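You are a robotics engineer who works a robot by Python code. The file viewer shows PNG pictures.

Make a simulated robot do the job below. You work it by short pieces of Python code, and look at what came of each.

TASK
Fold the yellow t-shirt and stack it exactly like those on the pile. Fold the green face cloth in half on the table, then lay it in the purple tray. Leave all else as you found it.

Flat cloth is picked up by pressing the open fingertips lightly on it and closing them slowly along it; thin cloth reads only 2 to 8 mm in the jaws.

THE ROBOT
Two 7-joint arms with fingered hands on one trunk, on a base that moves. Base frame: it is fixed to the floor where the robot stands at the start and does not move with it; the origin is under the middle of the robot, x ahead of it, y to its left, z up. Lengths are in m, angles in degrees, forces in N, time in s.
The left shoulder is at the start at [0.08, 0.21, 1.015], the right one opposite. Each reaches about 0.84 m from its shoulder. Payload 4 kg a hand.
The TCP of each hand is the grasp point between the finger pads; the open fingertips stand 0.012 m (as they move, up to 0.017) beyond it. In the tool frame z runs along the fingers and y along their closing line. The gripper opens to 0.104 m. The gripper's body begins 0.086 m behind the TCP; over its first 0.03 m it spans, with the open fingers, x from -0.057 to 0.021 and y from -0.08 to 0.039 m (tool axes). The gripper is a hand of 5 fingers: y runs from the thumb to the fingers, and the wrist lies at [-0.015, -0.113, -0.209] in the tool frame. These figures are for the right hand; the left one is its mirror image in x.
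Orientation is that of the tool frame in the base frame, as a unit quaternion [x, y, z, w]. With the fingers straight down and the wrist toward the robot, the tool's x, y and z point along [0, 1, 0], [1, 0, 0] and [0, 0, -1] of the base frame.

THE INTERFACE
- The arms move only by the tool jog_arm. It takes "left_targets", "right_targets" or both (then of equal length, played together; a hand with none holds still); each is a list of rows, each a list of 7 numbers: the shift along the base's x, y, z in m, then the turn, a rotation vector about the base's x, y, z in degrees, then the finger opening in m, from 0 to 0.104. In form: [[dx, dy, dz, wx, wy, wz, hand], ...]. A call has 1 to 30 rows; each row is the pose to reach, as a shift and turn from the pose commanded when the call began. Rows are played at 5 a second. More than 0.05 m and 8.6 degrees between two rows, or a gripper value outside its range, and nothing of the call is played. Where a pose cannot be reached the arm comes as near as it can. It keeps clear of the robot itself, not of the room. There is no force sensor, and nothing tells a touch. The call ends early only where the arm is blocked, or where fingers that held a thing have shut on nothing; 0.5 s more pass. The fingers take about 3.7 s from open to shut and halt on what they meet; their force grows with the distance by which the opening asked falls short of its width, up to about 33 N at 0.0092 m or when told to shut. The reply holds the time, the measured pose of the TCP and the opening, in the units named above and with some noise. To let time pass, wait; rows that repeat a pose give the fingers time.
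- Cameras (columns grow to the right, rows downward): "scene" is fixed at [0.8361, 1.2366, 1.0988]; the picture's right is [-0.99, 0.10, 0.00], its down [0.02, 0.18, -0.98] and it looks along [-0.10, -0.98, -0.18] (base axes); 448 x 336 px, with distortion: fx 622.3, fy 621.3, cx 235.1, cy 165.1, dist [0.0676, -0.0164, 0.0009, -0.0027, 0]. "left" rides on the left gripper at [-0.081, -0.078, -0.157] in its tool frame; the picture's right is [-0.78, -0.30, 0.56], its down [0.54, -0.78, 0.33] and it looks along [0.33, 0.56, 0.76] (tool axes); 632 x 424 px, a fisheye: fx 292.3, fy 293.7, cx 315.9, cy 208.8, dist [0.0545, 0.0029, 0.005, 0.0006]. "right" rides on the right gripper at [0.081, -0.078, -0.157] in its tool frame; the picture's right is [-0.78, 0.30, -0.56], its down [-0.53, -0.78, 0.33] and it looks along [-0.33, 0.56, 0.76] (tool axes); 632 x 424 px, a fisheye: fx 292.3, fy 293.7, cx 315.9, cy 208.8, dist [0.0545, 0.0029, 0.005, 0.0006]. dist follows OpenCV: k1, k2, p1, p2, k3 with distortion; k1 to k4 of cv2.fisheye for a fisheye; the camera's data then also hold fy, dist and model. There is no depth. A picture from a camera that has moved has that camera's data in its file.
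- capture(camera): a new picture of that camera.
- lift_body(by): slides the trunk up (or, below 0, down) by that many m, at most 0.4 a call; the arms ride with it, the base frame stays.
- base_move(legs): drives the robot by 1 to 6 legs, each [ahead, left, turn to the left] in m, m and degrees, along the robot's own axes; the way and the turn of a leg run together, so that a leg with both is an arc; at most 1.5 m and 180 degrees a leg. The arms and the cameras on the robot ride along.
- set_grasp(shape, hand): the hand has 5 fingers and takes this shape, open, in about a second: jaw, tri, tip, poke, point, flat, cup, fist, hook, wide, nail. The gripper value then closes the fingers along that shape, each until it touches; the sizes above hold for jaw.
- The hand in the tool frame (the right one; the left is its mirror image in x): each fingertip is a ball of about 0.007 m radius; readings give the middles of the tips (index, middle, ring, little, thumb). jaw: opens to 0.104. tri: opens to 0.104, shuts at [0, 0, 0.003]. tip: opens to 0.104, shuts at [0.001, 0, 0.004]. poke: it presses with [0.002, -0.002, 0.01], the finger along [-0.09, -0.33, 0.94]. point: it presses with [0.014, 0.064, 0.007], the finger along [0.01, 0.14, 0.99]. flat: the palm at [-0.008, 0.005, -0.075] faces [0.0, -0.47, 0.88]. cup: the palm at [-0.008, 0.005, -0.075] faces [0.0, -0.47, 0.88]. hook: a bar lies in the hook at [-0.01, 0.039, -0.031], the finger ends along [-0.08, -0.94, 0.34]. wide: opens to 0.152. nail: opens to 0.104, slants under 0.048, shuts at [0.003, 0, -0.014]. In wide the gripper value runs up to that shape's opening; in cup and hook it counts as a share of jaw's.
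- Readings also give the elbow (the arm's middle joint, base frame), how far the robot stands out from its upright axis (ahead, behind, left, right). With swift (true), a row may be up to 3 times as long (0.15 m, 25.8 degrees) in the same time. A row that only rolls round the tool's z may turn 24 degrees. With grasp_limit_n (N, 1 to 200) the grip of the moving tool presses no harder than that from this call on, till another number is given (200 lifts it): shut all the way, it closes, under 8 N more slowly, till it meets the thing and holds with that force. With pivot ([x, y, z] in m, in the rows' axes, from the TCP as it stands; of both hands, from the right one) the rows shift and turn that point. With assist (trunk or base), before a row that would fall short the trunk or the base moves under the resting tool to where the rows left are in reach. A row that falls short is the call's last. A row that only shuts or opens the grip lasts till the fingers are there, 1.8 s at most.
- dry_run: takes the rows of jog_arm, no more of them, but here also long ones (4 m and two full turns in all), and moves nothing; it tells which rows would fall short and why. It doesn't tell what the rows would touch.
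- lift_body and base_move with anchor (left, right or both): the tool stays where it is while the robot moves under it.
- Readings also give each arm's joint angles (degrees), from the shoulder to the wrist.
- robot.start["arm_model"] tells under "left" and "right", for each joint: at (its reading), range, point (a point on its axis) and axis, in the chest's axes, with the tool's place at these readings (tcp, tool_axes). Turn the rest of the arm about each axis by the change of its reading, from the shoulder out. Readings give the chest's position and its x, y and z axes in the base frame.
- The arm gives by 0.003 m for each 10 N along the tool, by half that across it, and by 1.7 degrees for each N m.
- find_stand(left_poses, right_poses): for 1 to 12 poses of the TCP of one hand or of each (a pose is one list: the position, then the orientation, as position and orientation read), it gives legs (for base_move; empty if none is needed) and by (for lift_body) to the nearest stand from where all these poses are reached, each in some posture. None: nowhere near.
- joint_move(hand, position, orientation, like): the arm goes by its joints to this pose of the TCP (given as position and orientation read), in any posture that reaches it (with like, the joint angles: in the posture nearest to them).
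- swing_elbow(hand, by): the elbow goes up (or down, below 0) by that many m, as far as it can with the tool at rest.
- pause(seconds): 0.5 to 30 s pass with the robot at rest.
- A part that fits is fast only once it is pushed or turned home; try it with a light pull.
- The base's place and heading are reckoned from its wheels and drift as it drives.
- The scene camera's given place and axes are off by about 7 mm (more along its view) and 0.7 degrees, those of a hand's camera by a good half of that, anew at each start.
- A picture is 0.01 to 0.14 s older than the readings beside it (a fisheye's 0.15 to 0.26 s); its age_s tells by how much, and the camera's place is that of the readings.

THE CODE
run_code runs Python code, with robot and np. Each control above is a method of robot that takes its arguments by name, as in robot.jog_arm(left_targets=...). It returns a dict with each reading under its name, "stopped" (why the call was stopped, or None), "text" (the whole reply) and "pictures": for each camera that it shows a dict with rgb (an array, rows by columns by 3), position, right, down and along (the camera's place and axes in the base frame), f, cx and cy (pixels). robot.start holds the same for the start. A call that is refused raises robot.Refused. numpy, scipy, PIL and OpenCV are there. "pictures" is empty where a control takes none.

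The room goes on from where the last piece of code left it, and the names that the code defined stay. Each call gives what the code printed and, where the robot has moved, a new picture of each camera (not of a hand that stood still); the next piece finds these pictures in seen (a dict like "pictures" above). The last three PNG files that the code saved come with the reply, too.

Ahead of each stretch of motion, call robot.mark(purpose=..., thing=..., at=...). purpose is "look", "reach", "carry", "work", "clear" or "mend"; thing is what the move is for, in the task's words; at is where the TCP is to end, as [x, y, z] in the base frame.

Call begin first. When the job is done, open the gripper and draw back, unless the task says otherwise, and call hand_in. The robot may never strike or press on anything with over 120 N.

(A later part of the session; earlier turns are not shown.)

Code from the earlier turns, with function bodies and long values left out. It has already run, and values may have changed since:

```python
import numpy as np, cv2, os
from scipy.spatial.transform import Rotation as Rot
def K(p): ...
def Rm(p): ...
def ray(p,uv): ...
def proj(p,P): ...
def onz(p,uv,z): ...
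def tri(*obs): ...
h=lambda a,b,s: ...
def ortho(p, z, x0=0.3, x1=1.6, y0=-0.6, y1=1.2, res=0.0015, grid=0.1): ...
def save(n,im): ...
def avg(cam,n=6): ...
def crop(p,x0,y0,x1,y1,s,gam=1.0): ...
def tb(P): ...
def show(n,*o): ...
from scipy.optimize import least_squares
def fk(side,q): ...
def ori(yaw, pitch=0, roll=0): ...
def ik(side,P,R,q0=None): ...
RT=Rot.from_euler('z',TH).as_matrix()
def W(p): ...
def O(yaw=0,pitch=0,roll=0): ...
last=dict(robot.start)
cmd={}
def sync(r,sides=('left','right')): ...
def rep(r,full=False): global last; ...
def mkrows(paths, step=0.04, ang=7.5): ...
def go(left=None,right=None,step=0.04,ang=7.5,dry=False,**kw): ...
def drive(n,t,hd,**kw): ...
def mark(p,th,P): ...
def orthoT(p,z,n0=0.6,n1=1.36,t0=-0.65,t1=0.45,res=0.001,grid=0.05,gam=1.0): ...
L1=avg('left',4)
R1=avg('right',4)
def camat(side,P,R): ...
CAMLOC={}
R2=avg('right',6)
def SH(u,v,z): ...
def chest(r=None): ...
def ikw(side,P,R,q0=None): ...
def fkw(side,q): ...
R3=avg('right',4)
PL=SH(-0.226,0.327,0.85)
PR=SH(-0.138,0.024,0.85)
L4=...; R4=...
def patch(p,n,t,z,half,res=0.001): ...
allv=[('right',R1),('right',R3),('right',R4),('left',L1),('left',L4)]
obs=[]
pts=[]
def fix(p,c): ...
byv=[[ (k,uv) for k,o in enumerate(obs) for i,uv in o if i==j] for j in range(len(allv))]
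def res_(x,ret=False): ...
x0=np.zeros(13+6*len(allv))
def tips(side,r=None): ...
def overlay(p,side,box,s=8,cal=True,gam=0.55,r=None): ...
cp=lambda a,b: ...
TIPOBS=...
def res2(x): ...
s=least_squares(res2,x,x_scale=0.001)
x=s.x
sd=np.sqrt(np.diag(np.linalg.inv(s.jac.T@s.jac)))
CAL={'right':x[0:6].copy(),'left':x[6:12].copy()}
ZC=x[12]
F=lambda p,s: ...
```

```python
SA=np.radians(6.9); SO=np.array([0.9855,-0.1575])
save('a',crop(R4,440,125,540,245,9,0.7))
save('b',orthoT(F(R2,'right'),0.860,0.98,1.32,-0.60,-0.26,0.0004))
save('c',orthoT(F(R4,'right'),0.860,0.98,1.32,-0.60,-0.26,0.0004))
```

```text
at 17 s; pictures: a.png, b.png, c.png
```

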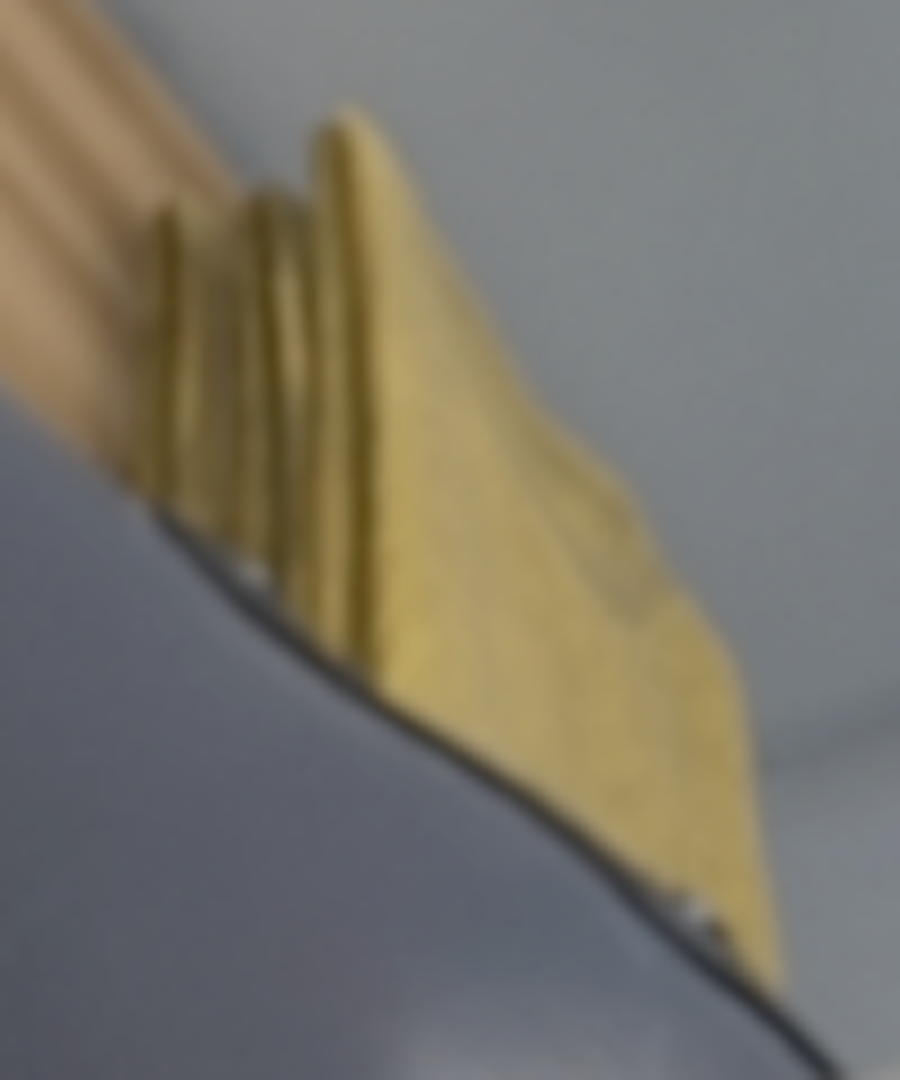

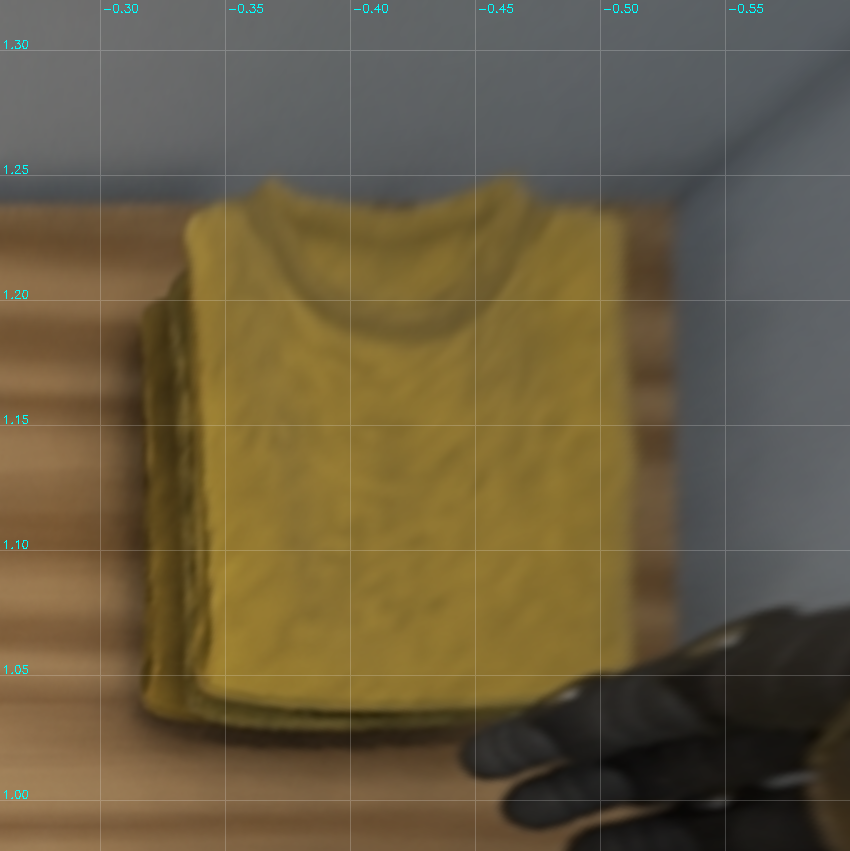

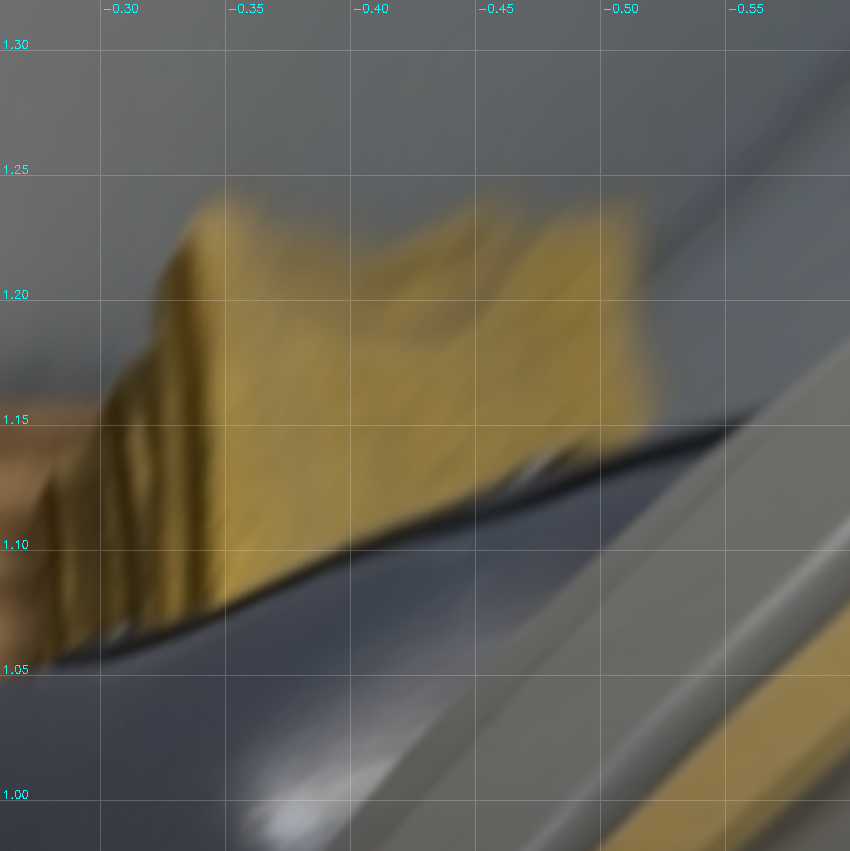

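```python
gl=(-0.222,0.330); gr=(-0.133,0.024)
mark('reach','yellow t-shirt',SH(*gl,0.816))
go(left=[(SH(*gl,0.826),O(7),0.035,2),(SH(*gl,0.816),O(7),0.035,3)],right=[(SH(*gr,0.826),O(7),0.035,2),(SH(*gr,0.816),O(7),0.035,3)])
def meas(n=5):
    rs=[robot.capture(camera='scene') for _ in range(n)]
    if 'left_position' not in rs[0]: print(rs[0].keys()); return
    for s in ('left','right'):
        print(s,'dev mm',1000*tb(np.mean([r[s+'_position'] for r in rs],0)-cmd[s][0]),'w',np.mean([r[s+'_grip_width'] for r in rs]).round(4),'tips z',np.mean([tips(s,r)[:,2] for r in rs],0))
meas()
```

```text
t 18.7 stopped None
  left [0.7243 0.1432 0.8161] cmd [0.7255 0.1434 0.816 ] w 0.0336 elbow [0.5887 0.4448 1.028 ] [50.2, 71.6, -109.2, 129.9, 26.4, -88.3, 91.3]
  right [ 0.8499 -0.1495  0.8165] cmd [ 0.8506 -0.1497  0.816 ] w 0.0382 elbow [ 0.5782 -0.4305  0.988 ] [50.8, 64.6, -91.1, 106.1, 37.1, -71.1, 50.9]
dict_keys(['stopped', 'text', 'taken', 'pictures'])
at 19 s; pictures: scene, right, left
```

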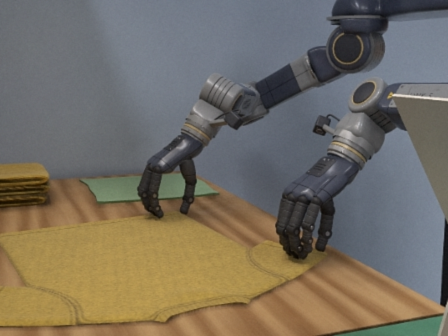

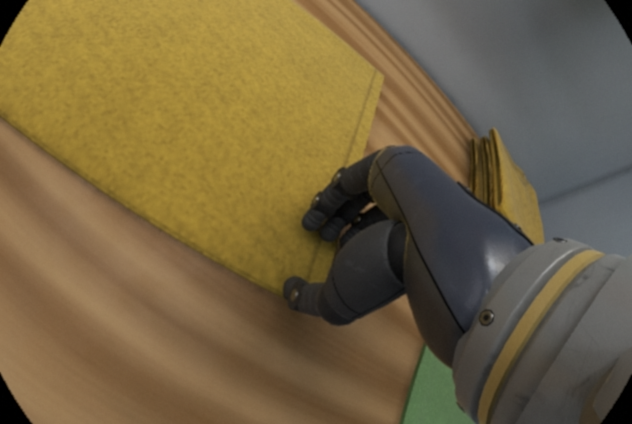

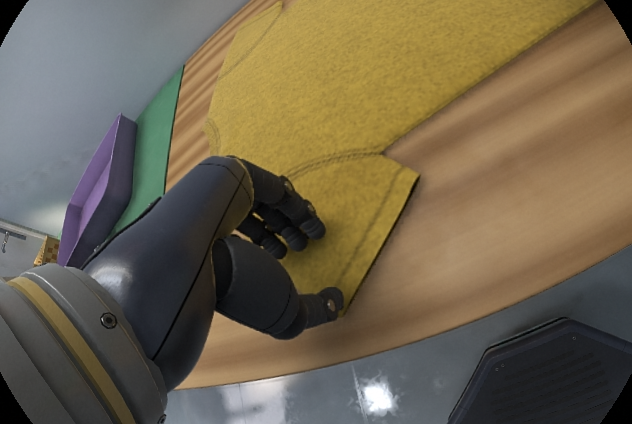

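```python
L5=avg('left',4); R5=avg('right',4)
def samp(p,n0,n1,t0,t1,z,res=0.001):
    X,Y=np.meshgrid(np.arange(n0,n1,res),np.arange(t0,t1,res),indexing='ij')
    uv=proj(p,np.stack([X.ravel(),Y.ravel(),np.full(X.size,z)],1)@RT.T).astype(np.float32)
    g=np.log(cv2.remap(p['rgb'].astype(np.float32),uv[:,0].reshape(X.shape),uv[:,1].reshape(X.shape),cv2.INTER_CUBIC)[...,:2].mean(2)+5)
    g=cv2.GaussianBlur(g,(0,0),1.5)-cv2.GaussianBlur(g,(0,0),10); return (g-g.mean())/g.std()
def sweep(a,b,box,zs=np.arange(0.79,0.82,0.0005)):
    c=[(samp(a,*box,z)*samp(b,*box,z)).mean() for z in zs]; i=int(np.argmax(c)); return round(zs[i],4),round(float(c[i]),2)
for nm,box in [('wood',(0.68,0.79,-0.10,0.04)),('cloth',(0.83,0.95,-0.05,0.10))]:
    print(nm,'L',sweep(F(L1,'left'),F(L5,'left'),box),sweep(F(L1,'left'),F(L4,'left'),box))
for nm,box in [('wood',(0.72,0.80,-0.16,-0.03)),('wood far',(1.16,1.29,-0.12,0.05)),('cloth',(0.84,0.95,-0.10,0.0))]:
    print(nm,'R',sweep(F(R1,'right'),F(R5,'right'),box),sweep(F(R1,'right'),F(R4,'right'),box),sweep(F(R3,'right'),F(R5,'right'),box))
print(last['left_fingertips'],last['right_fingertips'])
save('a',crop(L5,250,130,450,340,5,0.7)); save('b',crop(avg('scene',6),130,170,340,280,5,0.7))
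```

```text
code19:6: RuntimeWarning: invalid value encountered in log
  g=np.log(cv2.remap(p['rgb'].astype(np.float32),uv[:,0].reshape(X.shape),uv[:,1].reshape(X.shape),cv2.INTER_CUBIC)[...,:2].mean(2)+5)
wood L (np.float64(0.79), nan) (np.float64(0.79), nan)
cloth L (np.float64(0.79), nan) (np.float64(0.819), nan)
wood R (np.float64(0.79), nan) (np.float64(0.79), nan) (np.float64(0.79), nan)
wood far R (np.float64(0.79), nan) (np.float64(0.79), nan) (np.float64(0.79), nan)
cloth R (np.float64(0.801), 0.95) (np.float64(0.804), 0.93) (np.float64(0.8005), 0.95)
[[-0.0058, 0.025, 0.0042], [0.011, 0.0244, 0.0042], [0.0269, 0.0258, 0.0003], [0.0416, 0.0274, -0.0125], [0.0001, -0.0253, 0.0024]] [[0.0067, 0.0252, 0.004], [-0.011, 0.0252, 0.0032], [-0.0267, 0.0261, 0.0005], [-0.0423, 0.0264, -0.013], [0.0, -0.0245, 0.0032]]
at 19 s; pictures: a.png, b.png
```

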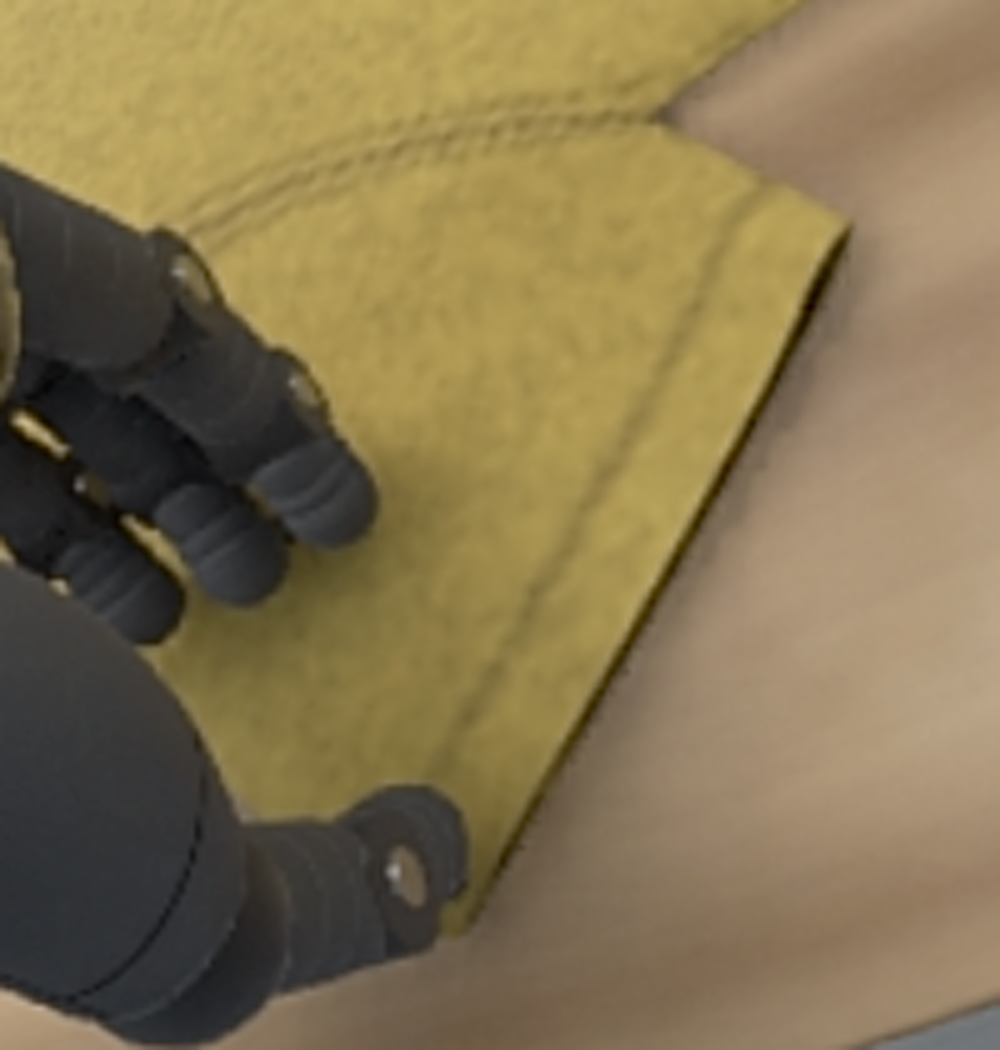

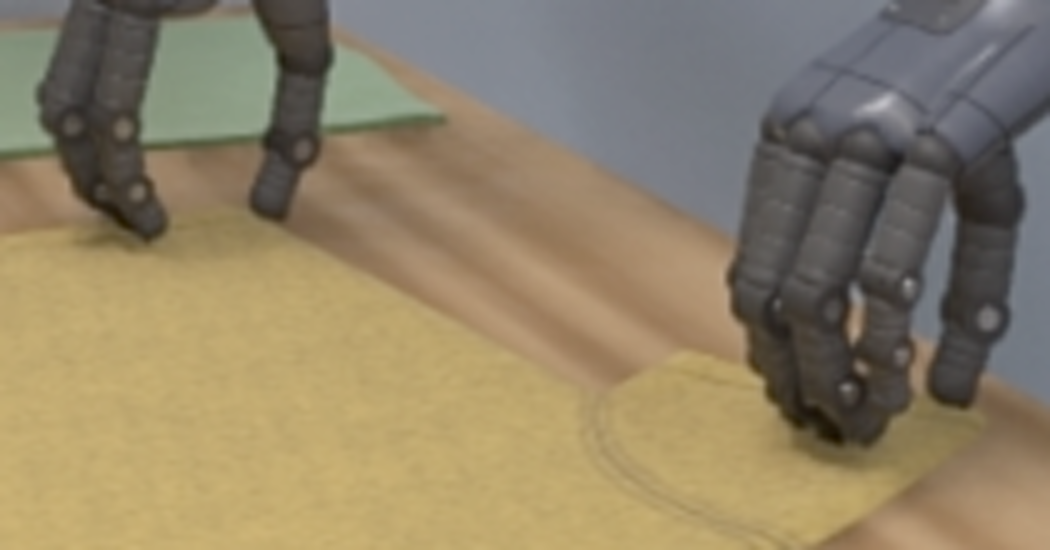

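```python
def samp(p,n0,n1,t0,t1,z,res=0.001):
    X,Y=np.meshgrid(np.arange(n0,n1,res),np.arange(t0,t1,res),indexing='ij')
    uv=proj(p,np.stack([X.ravel(),Y.ravel(),np.full(X.size,z)],1)@RT.T).astype(np.float32)
    g=np.log(np.maximum(cv2.remap(p['rgb'].astype(np.float32),uv[:,0].reshape(X.shape),uv[:,1].reshape(X.shape),cv2.INTER_CUBIC)[...,:2].mean(2),0)+5)
    g=cv2.GaussianBlur(g,(0,0),1.5)-cv2.GaussianBlur(g,(0,0),10); return (g-g.mean())/g.std()
for nm,box in [('wood',(0.68,0.75,-0.02,0.04)),('cloth',(0.83,0.90,0.05,0.14))]:
    print(nm,'L',sweep(F(L1,'left'),F(L5,'left'),box),sweep(F(L1,'left'),F(L4,'left'),box))
for nm,box in [('wood',(0.74,0.80,-0.16,-0.08))]:
    print(nm,'R',sweep(F(R1,'right'),F(R5,'right'),box),sweep(F(R1,'right'),F(R4,'right'),box),sweep(F(R3,'right'),F(R5,'right'),box))
go(left=[(SH(*gl,0.812),O(7),0.035,2)],right=[(SH(*gr,0.812),O(7),0.035,2)])
print(last['left_fingertips'],last['right_fingertips']); print(tips('left')[:,2],tips('right')[:,2])
save('b',crop(avg('scene',6),130,170,340,280,5,0.7))
```

```text
wood L (np.float64(0.793), 0.98) (np.float64(0.7955), 0.98)
cloth L (np.float64(0.7995), 0.97) (np.float64(0.8025), 0.96)
wood R (np.float64(0.8065), 0.95) (np.float64(0.815), 0.97) (np.float64(0.7925), 0.98)
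t 19.5 stopped None
  left [0.7245 0.1437 0.8135] cmd [0.7255 0.1434 0.812 ] w 0.0336 elbow [0.5899 0.4455 1.031 ] [50.2, 72.3, -110.1, 129.8, 26.2, -87.4, 92.2]
  right [ 0.8506 -0.1492  0.8132] cmd [ 0.8506 -0.1497  0.812 ] w 0.0363 elbow [ 0.5785 -0.4295  0.986 ] [50.7, 64.2, -91.4, 105.7, 36.6, -70.7, 50.9]
[[-0.0062, 0.0236, 0.0038], [0.011, 0.0244, 0.0042], [0.0269, 0.0258, 0.0003], [0.0416, 0.0274, -0.0125], [0.0001, -0.0253, 0.0024]] [[0.0062, 0.0232, 0.0032], [-0.011, 0.0252, 0.0032], [-0.0272, 0.0221, -0.0003], [-0.0431, 0.0238, -0.0115], [0.0005, -0.0216, 0.0017]]
[0.8098 0.8094 0.8133 0.8261 0.811 ] [0.81   0.81   0.8135 0.8247 0.8115]
at 20 s; pictures: scene, right, b.png
```

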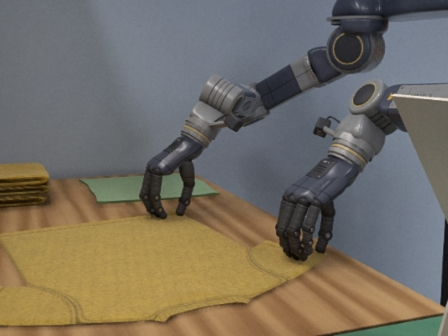

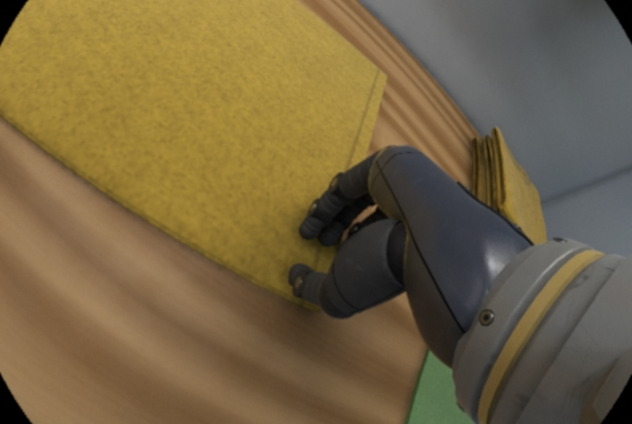

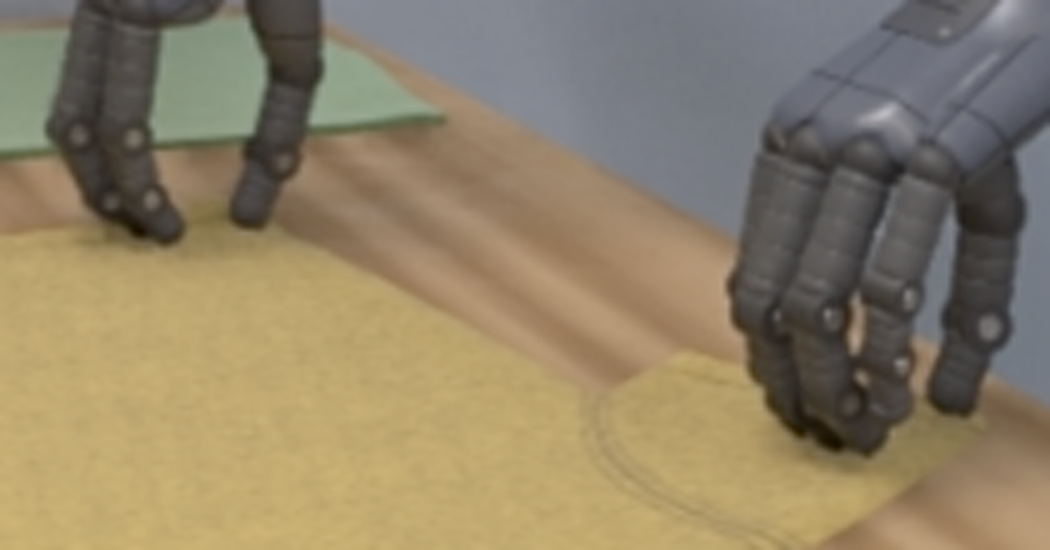

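```python
TOOLCAM={'left':np.array([-0.081,-0.078,-0.157]),'right':np.array([0.081,-0.078,-0.157])}
def meas(n=6,sides=('left','right')):
    out={}
    for s in sides:
        ps=[robot.capture(camera=s)['pictures'][s] for _ in range(n)]
        A=np.mean([Rm(p) for p in ps],0); R=(np.linalg.inv(CAMLOC[s][1])@A).T
        P=np.array([p['position'] for p in ps])-R@CAMLOC[s][0]
        print(s,'dev mm',(1000*tb(P.mean(0)-cmd[s][0])).round(1),'sd',(1000*P.std(0)).round(1),'rot',tb(np.degrees(Rot.from_matrix(R@cmd[s][1].T).as_rotvec())).round(2))
        p=dict(ps[-1]); p['rgb']=np.clip(np.mean([q['rgb'].astype(float) for q in ps],0)+.5,0,255).astype(np.uint8); out[s]=F(p,s)
    return out
V=meas()
for s,p,P in (('left',L5,SH(*gl,0.816)),('right',R5,SH(*gr,0.816)),('left',L4,PL),('right',R4,PR)):
    R=(np.linalg.inv(CAMLOC[s][1])@Rm(p)).T; print(s,(1000*tb(p['position']-R@CAMLOC[s][0]-P)).round(1))
save('a',crop(V['left'],250,150,450,340,5,0.7)); save('b',crop(V['right'],220,170,400,340,5,0.7))
```

```text
left dev mm [-1.1  0.7  1.5] sd [0. 0. 0.] rot [-0.06 -0.3  -0.18]
right dev mm [-0.4  0.2  1.1] sd [0. 0. 0.] rot [-0.01 -0.1  -0.07]
left [-1.1 -0.2  0.1]
right [-0.7  0.1  0.6]
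left [-0.5  0.   0.7]
right [-0.4  0.6  0.2]
at 20 s; pictures: a.png, b.png
```

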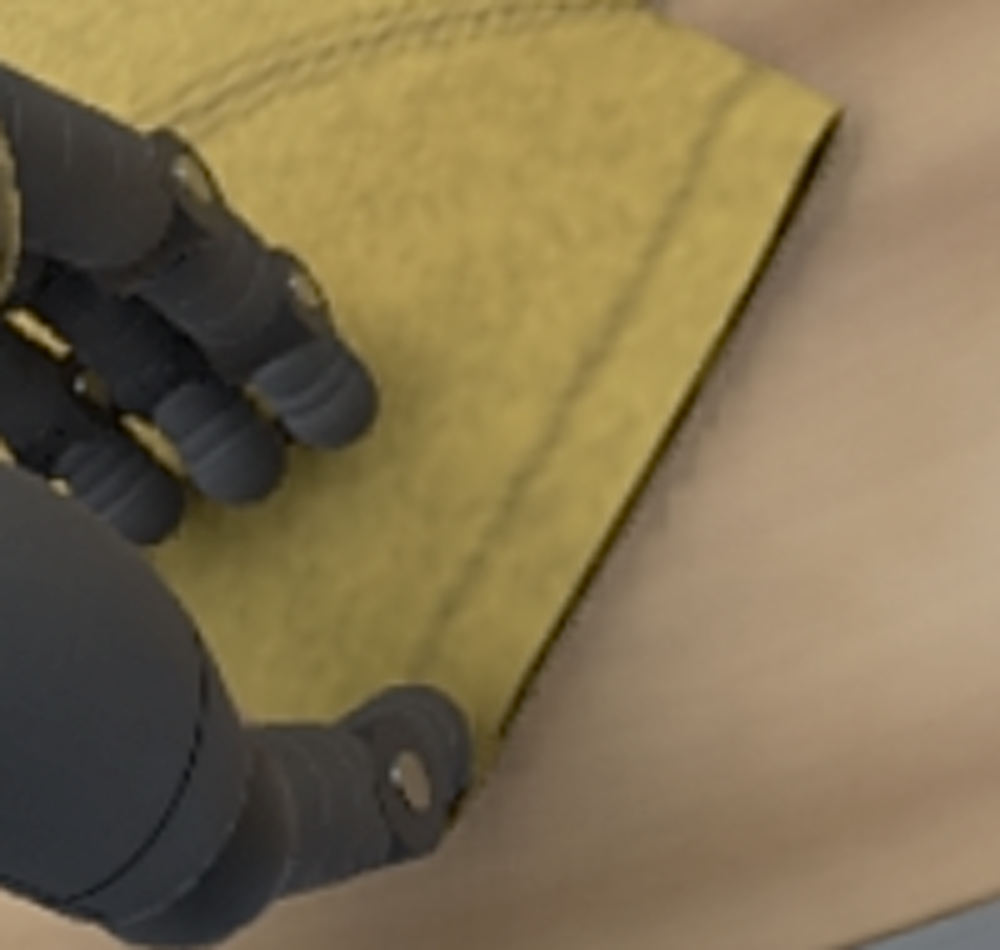

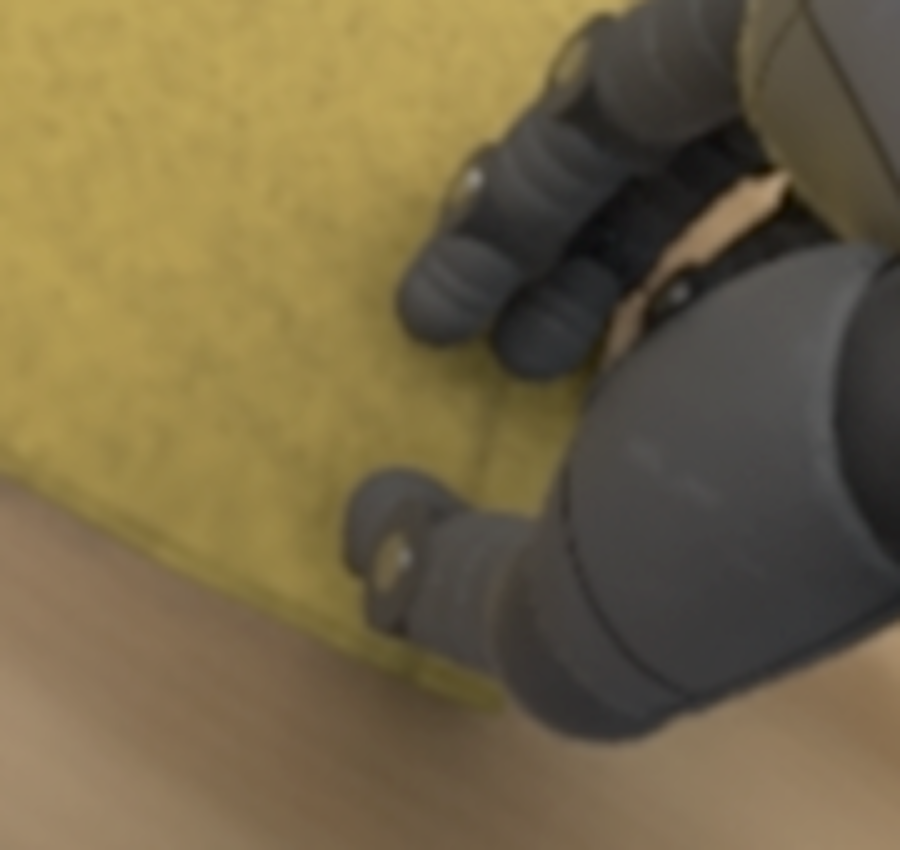

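```python
r=robot.pause(seconds=0.5); rep(r); print(last['left_fingertips'],last['right_fingertips']); print(tips('left')[:,2],tips('right')[:,2])
V=meas(3)
save('b',overlay(avg('right',3),'right',(260,190,380,330)))
```

```text
t 20.8 stopped None
  left [0.7244 0.1443 0.8134] cmd [0.7255 0.1434 0.812 ] w 0.0359 elbow [0.5899 0.4455 1.031 ] [50.3, 72.3, -110.1, 129.8, 26.3, -87.5, 92.2]
  right [ 0.8504 -0.1495  0.8133] cmd [ 0.8506 -0.1497  0.812 ] w 0.0249 elbow [ 0.5773 -0.4302  0.986 ] [50.8, 64.2, -91.5, 105.8, 36.6, -70.7, 50.8]
[[-0.0062, 0.0236, 0.0038], [0.0113, 0.0247, 0.0044], [0.0269, 0.0258, 0.0003], [0.0416, 0.0274, -0.0125], [0.0002, -0.0262, 0.0029]] [[0.0059, 0.0176, 0.0032], [-0.0114, 0.018, 0.0035], [-0.0271, 0.0137, -0.0002], [-0.0438, 0.0157, -0.0116], [-0.0001, -0.0177, 0.0022]]
[0.8097 0.8091 0.8132 0.826  0.8104] [0.8101 0.8098 0.8135 0.8249 0.8111]
left dev mm [-1.2  0.7  1.3] sd [0.2 0.1 0.3] rot [-0.03 -0.27 -0.19]
right dev mm [-0.3  0.2  1.3] sd [0. 0. 0.] rot [-0.05 -0.11 -0.06]
at 23 s; pictures: scene, left, b.png
```

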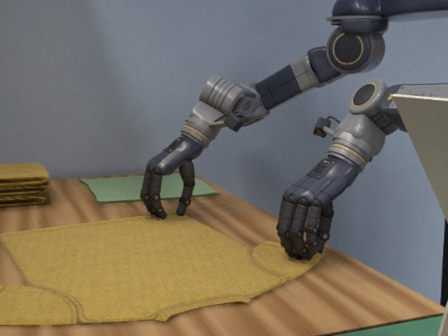

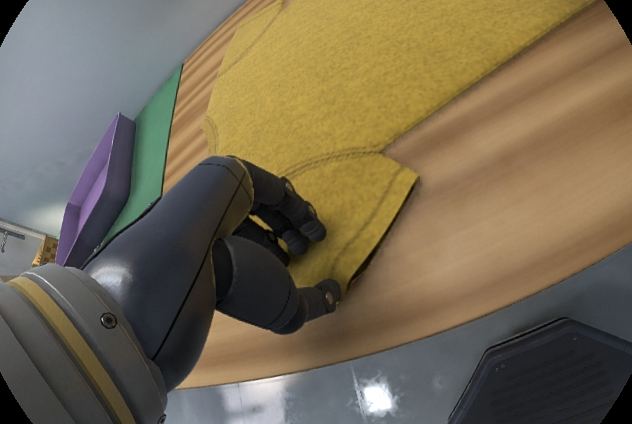

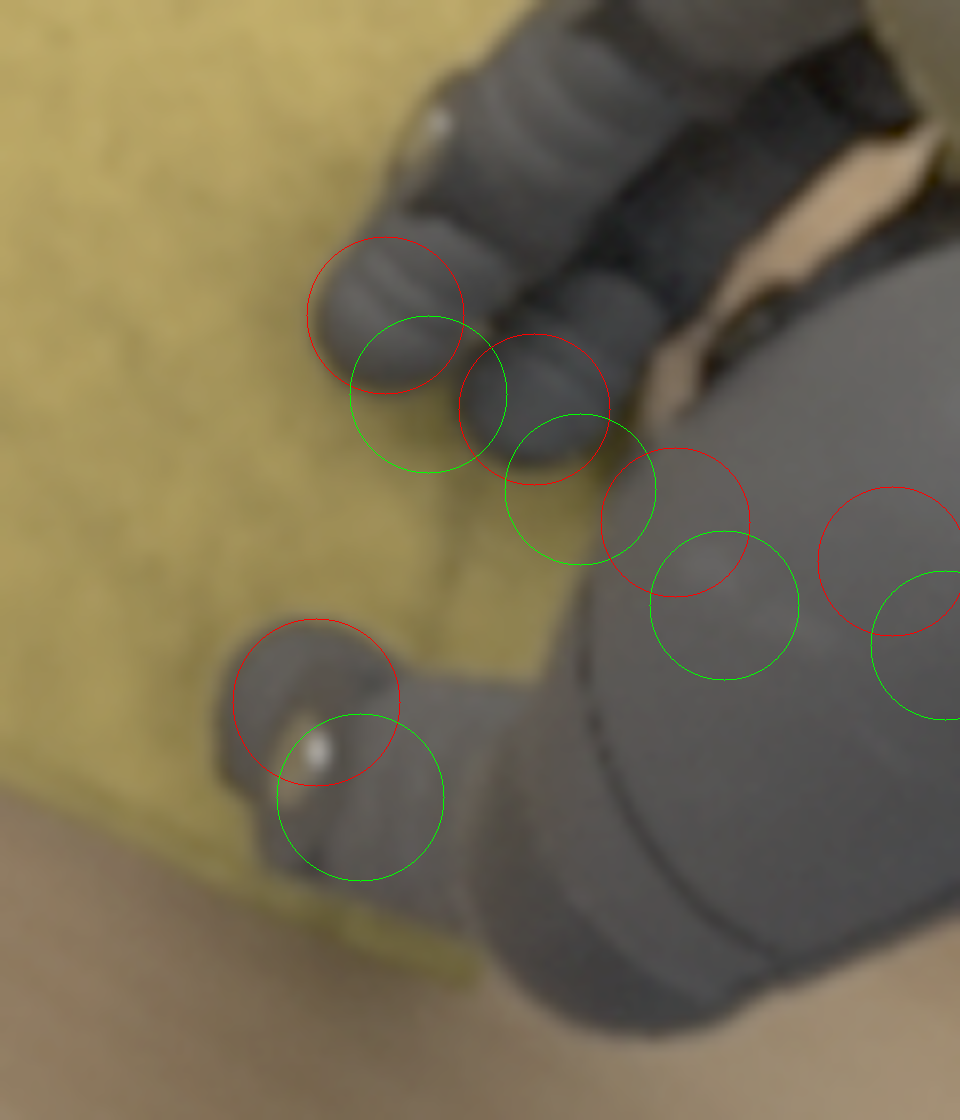

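```python
cmd['right'][2]=0.025; cmd['left'][2]=0.028
mark('work','yellow t-shirt',SH(gl[0]+0.01,gl[1],0.811))
go(left=[(SH(*gl,0.811),O(7,2),0.028,2),(SH(gl[0]+0.010,gl[1],0.811),O(7,2),0.0,7),(SH(gl[0]+0.010,gl[1],0.811),O(7,2),0.0,3)],
   right=[(SH(*gr,0.811),O(7,2),0.025,2),(SH(gr[0]+0.008,gr[1],0.811),O(7,2),0.0,7),(SH(gr[0]+0.008,gr[1],0.811),O(7,2),0.0,3)])
print(last['left_fingertips'],last['right_fingertips']); print(tips('left')[:,2],tips('right')[:,2])
V=meas(3)
save('a',crop(V['left'],250,150,450,340,5,0.7)); save('b',crop(V['right'],220,170,400,340,5,0.7)); save('c',crop(avg('scene',5),130,170,340,280,5,0.7))
```

```text
t 25.5 stopped None
  left [0.7344 0.146  0.8127] cmd [0.7354 0.1446 0.811 ] w 0.0053 elbow [0.5899 0.4455 1.031 ] [50.3, 72.2, -110.6, 128.6, 24.2, -86.6, 92.1]
  right [ 0.8578 -0.1488  0.813 ] cmd [ 0.8585 -0.1487  0.811 ] w 0.0032 elbow [ 0.5754 -0.4296  0.982 ] [51.1, 63.3, -91.8, 105.5, 34.2, -68.9, 51.0]
[[-0.0076, 0.0137, 0.0049], [0.0112, 0.0056, 0.0015], [0.0266, 0.0059, 0.0001], [0.0422, 0.0089, -0.0124], [-0.0034, 0.0044, -0.0037]] [[0.0051, 0.0113, 0.0039], [-0.0118, 0.0081, 0.004], [-0.0265, 0.0038, -0.0002], [-0.0427, 0.0054, -0.0119], [0.0005, 0.0011, -0.0015]]
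[0.8082 0.8114 0.8128 0.8255 0.8165] [0.8096 0.8093 0.8133 0.825  0.8145]
left dev mm [-1.1  1.4  1.8] sd [0. 0. 0.] rot [ 0.03  0.06 -0.09]
right dev mm [-0.7 -0.2  2. ] sd [0. 0. 0.] rot [ 0.09 -0.21 -0.03]
at 26 s; pictures: scene, right, left, a.png, b.png, c.png
```

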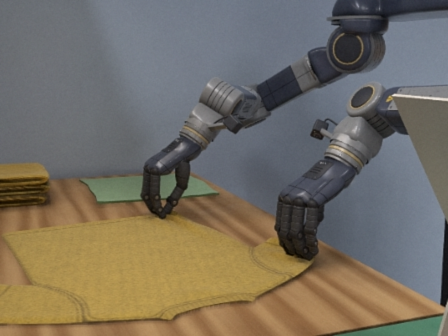

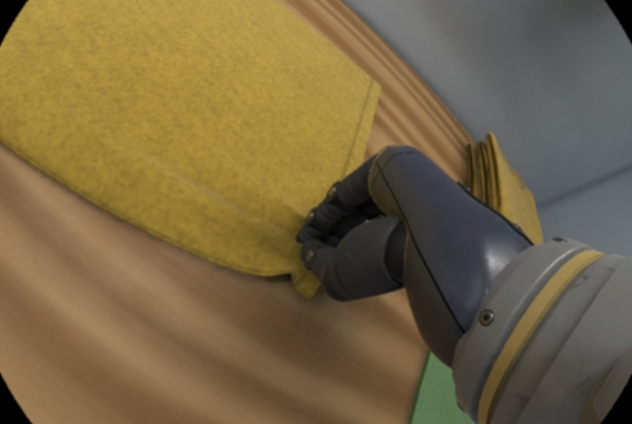

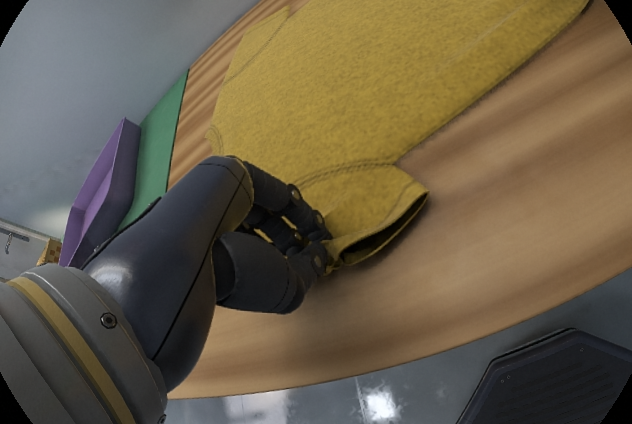

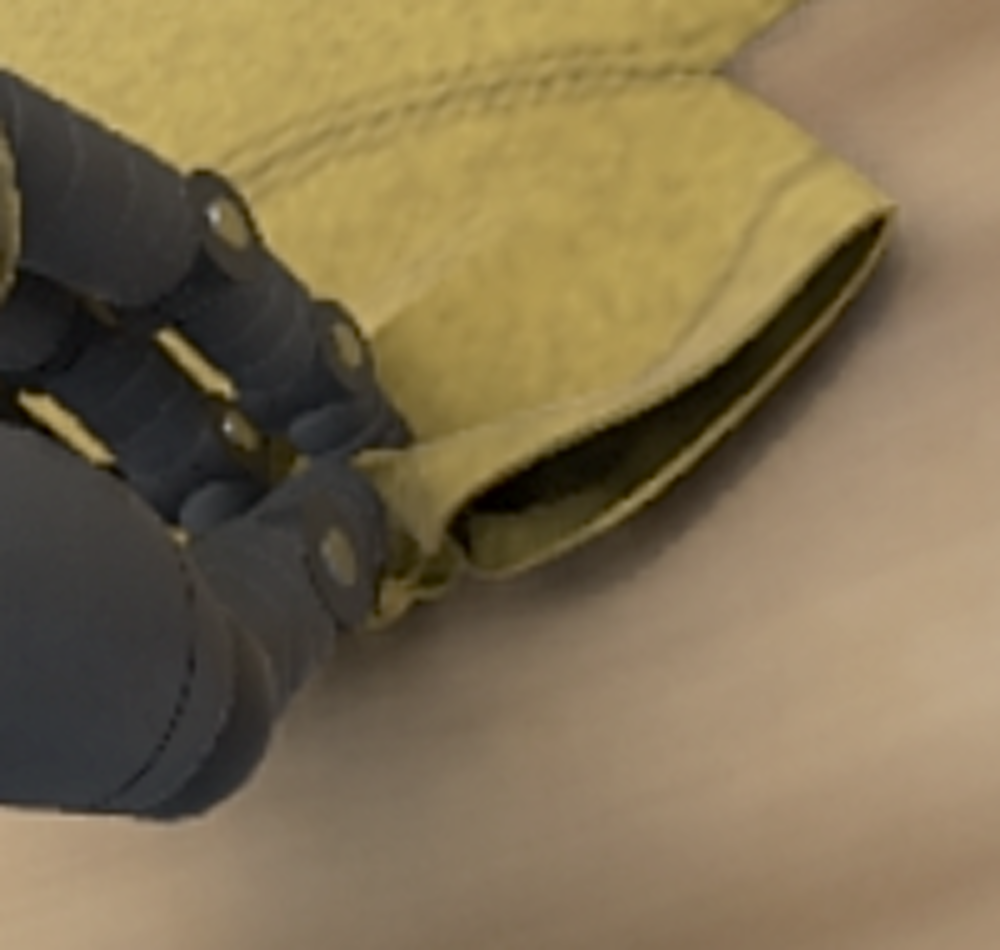

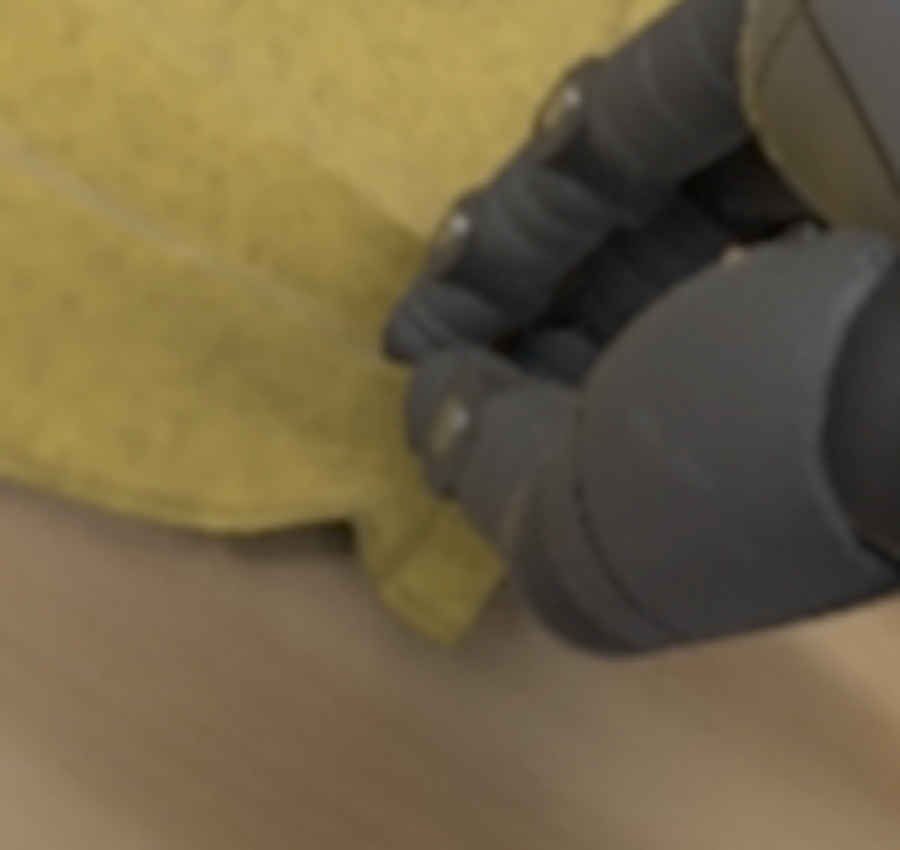

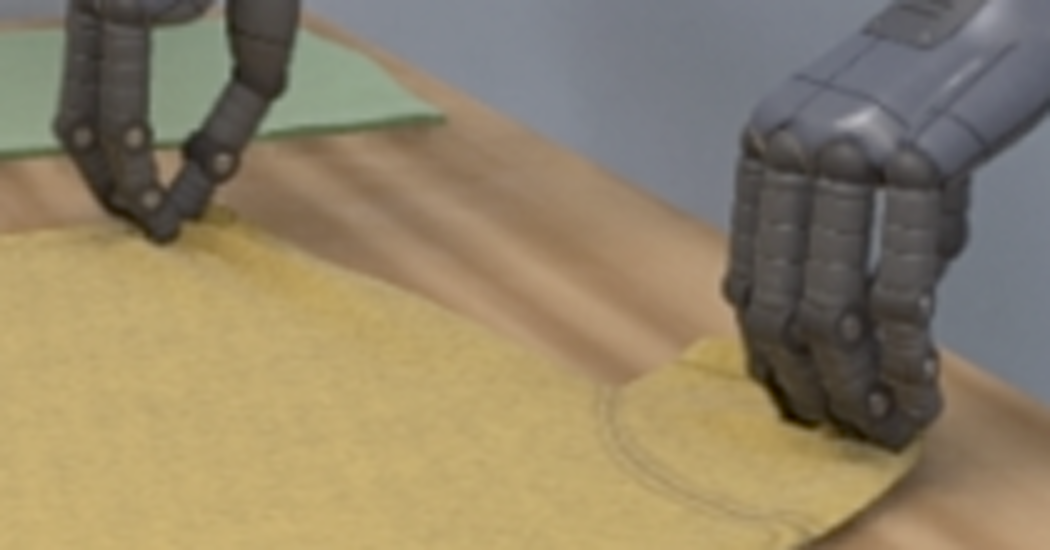

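```python
mark('work','yellow t-shirt',SH(-0.13,0.33,0.905))
go(left=[(SH(-0.205,0.33,0.835),O(7,2),0,2),(SH(-0.180,0.33,0.875),O(7,0),0,2),(SH(-0.135,0.33,0.908),O(7,-3),0,3)],
   right=[(SH(-0.122,0.024,0.825),O(7,2),0,2),(SH(-0.113,0.024,0.842),O(7,0),0,2),(SH(-0.098,0.024,0.856),O(7,-5),0,3)])
V=meas(3); save('c',crop(avg('scene',5),0,130,380,336,3,0.8))
```

```text
t 28.2 stopped None
  left [0.8104 0.1541 0.9072] cmd [0.8118 0.1539 0.908 ] w 0.0027 elbow [0.6132 0.4395 1.083 ] [45.9, 84.0, -84.7, 115.1, 53.5, -88.1, 73.9]
  right [ 0.8849 -0.1453  0.8567] cmd [ 0.8853 -0.1454  0.856 ] w 0.0006 elbow [ 0.6198 -0.4138  1.021 ] [42.2, 71.8, -81.9, 96.0, 50.0, -76.3, 44.9]
left dev mm [-1.5  0.1 -0.7] sd [0. 0. 0.] rot [ 0.12 -0.29 -0.11]
right dev mm [-0.3  0.2  0.8] sd [0. 0. 0.] rot [-0.1  -0.1   0.09]
at 28 s; pictures: scene, right, left, c.png
```

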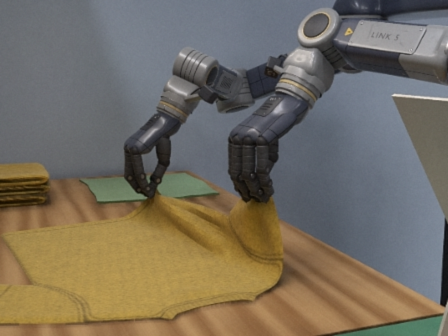

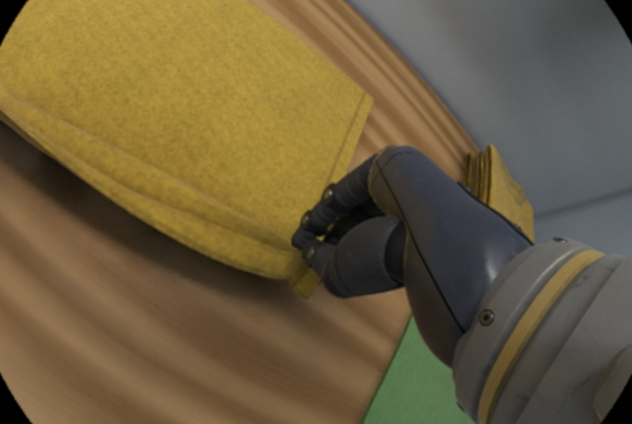

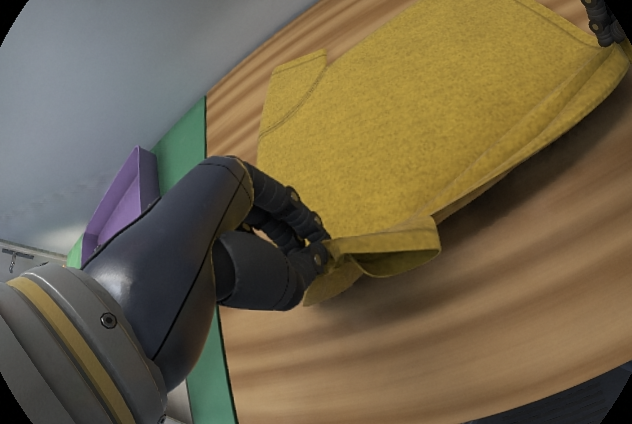

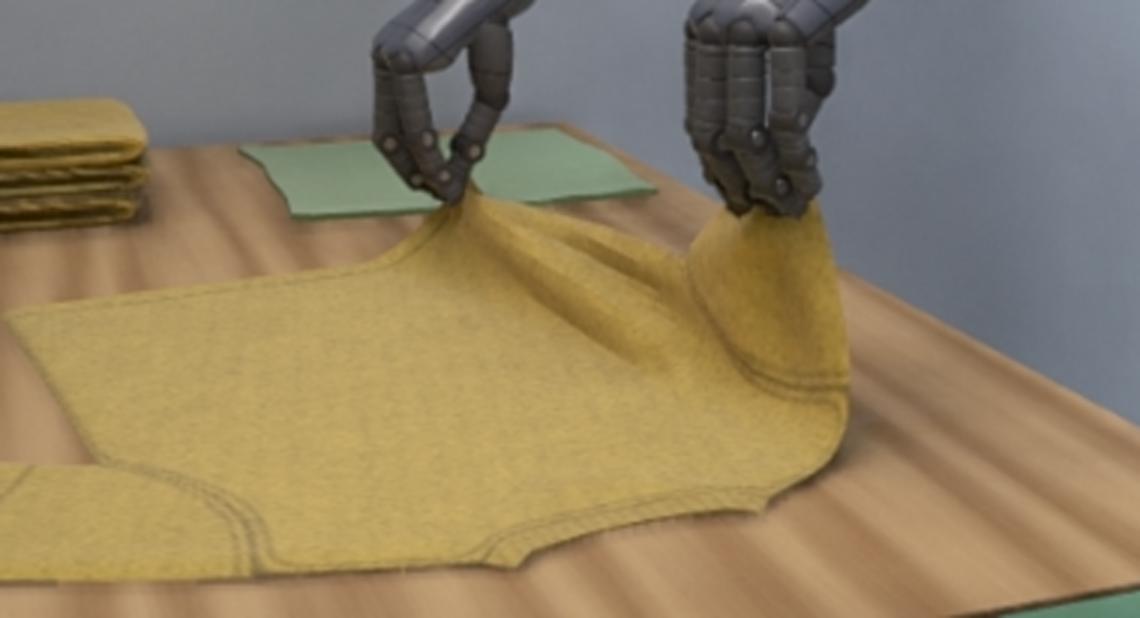

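```python
save('a',orthoT(V['left'],0.803,0.70,1.26,-0.22,0.34,0.0007))
Lp=[(SH(-0.085,0.33,0.918),O(7,-5),0,2),(SH(-0.035,0.33,0.905),O(7,-8),0,2),(SH(0.0,0.33,0.882),O(7,-10),0,2)]
Rp=[(SH(-0.082,0.021,0.860),O(7,-15),0,2),(SH(-0.066,0.019,0.857),O(7,-25),0,2),(SH(-0.052,0.018,0.850),O(7,-35),0,2)]
d=go(left=Lp,right=Rp,dry=True)
if 'every row is in reach' in d['text']:
    mark('work','yellow t-shirt',Lp[-1][0]); go(left=Lp,right=Rp)
    V=meas(3); save('c',crop(avg('scene',5),0,130,380,336,3,0.8))
```

```text
6 rows: every row is in reach
left fingertips at the last pose, as now bent (base frame): [[0.87, 0.435, 0.875], [0.855, 0.447, 0.879], [0.848, 0.462, 0.881], [0.845, 0.478, 0.893], [0.861, 0.435, 0.883]]
right fingertips at the last pose, as now bent (base frame): [[0.934, 0.139, 0.842], [0.942, 0.121, 0.842], [0.946, 0.106, 0.849], [0.961, 0.095, 0.857], [0.938, 0.131, 0.85]]
t 30.6 stopped None
  left [0.9452 0.1705 0.8814] cmd [0.9459 0.1701 0.882 ] w 0.0027 elbow [0.6582 0.3915 1.077 ] [33.1, 82.8, -82.5, 76.7, 60.3, -78.0, 50.6]
  right [ 0.9316 -0.1452  0.85  ] cmd [ 0.9317 -0.1459  0.85  ] w 0.0006 elbow [ 0.6986 -0.3122  1.063 ] [16.9, 80.5, -75.2, 45.8, 72.3, -91.4, 20.2]
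left dev mm [-0.8  0.3 -0.5] sd [0. 0. 0.] rot [ 0.12  0.01 -0.11]
right dev mm [0.1 0.7 0.4] sd [0. 0. 0.] rot [ 0.24 -0.17  0.1 ]
at 31 s; pictures: scene, right, left, a.png, c.png
```

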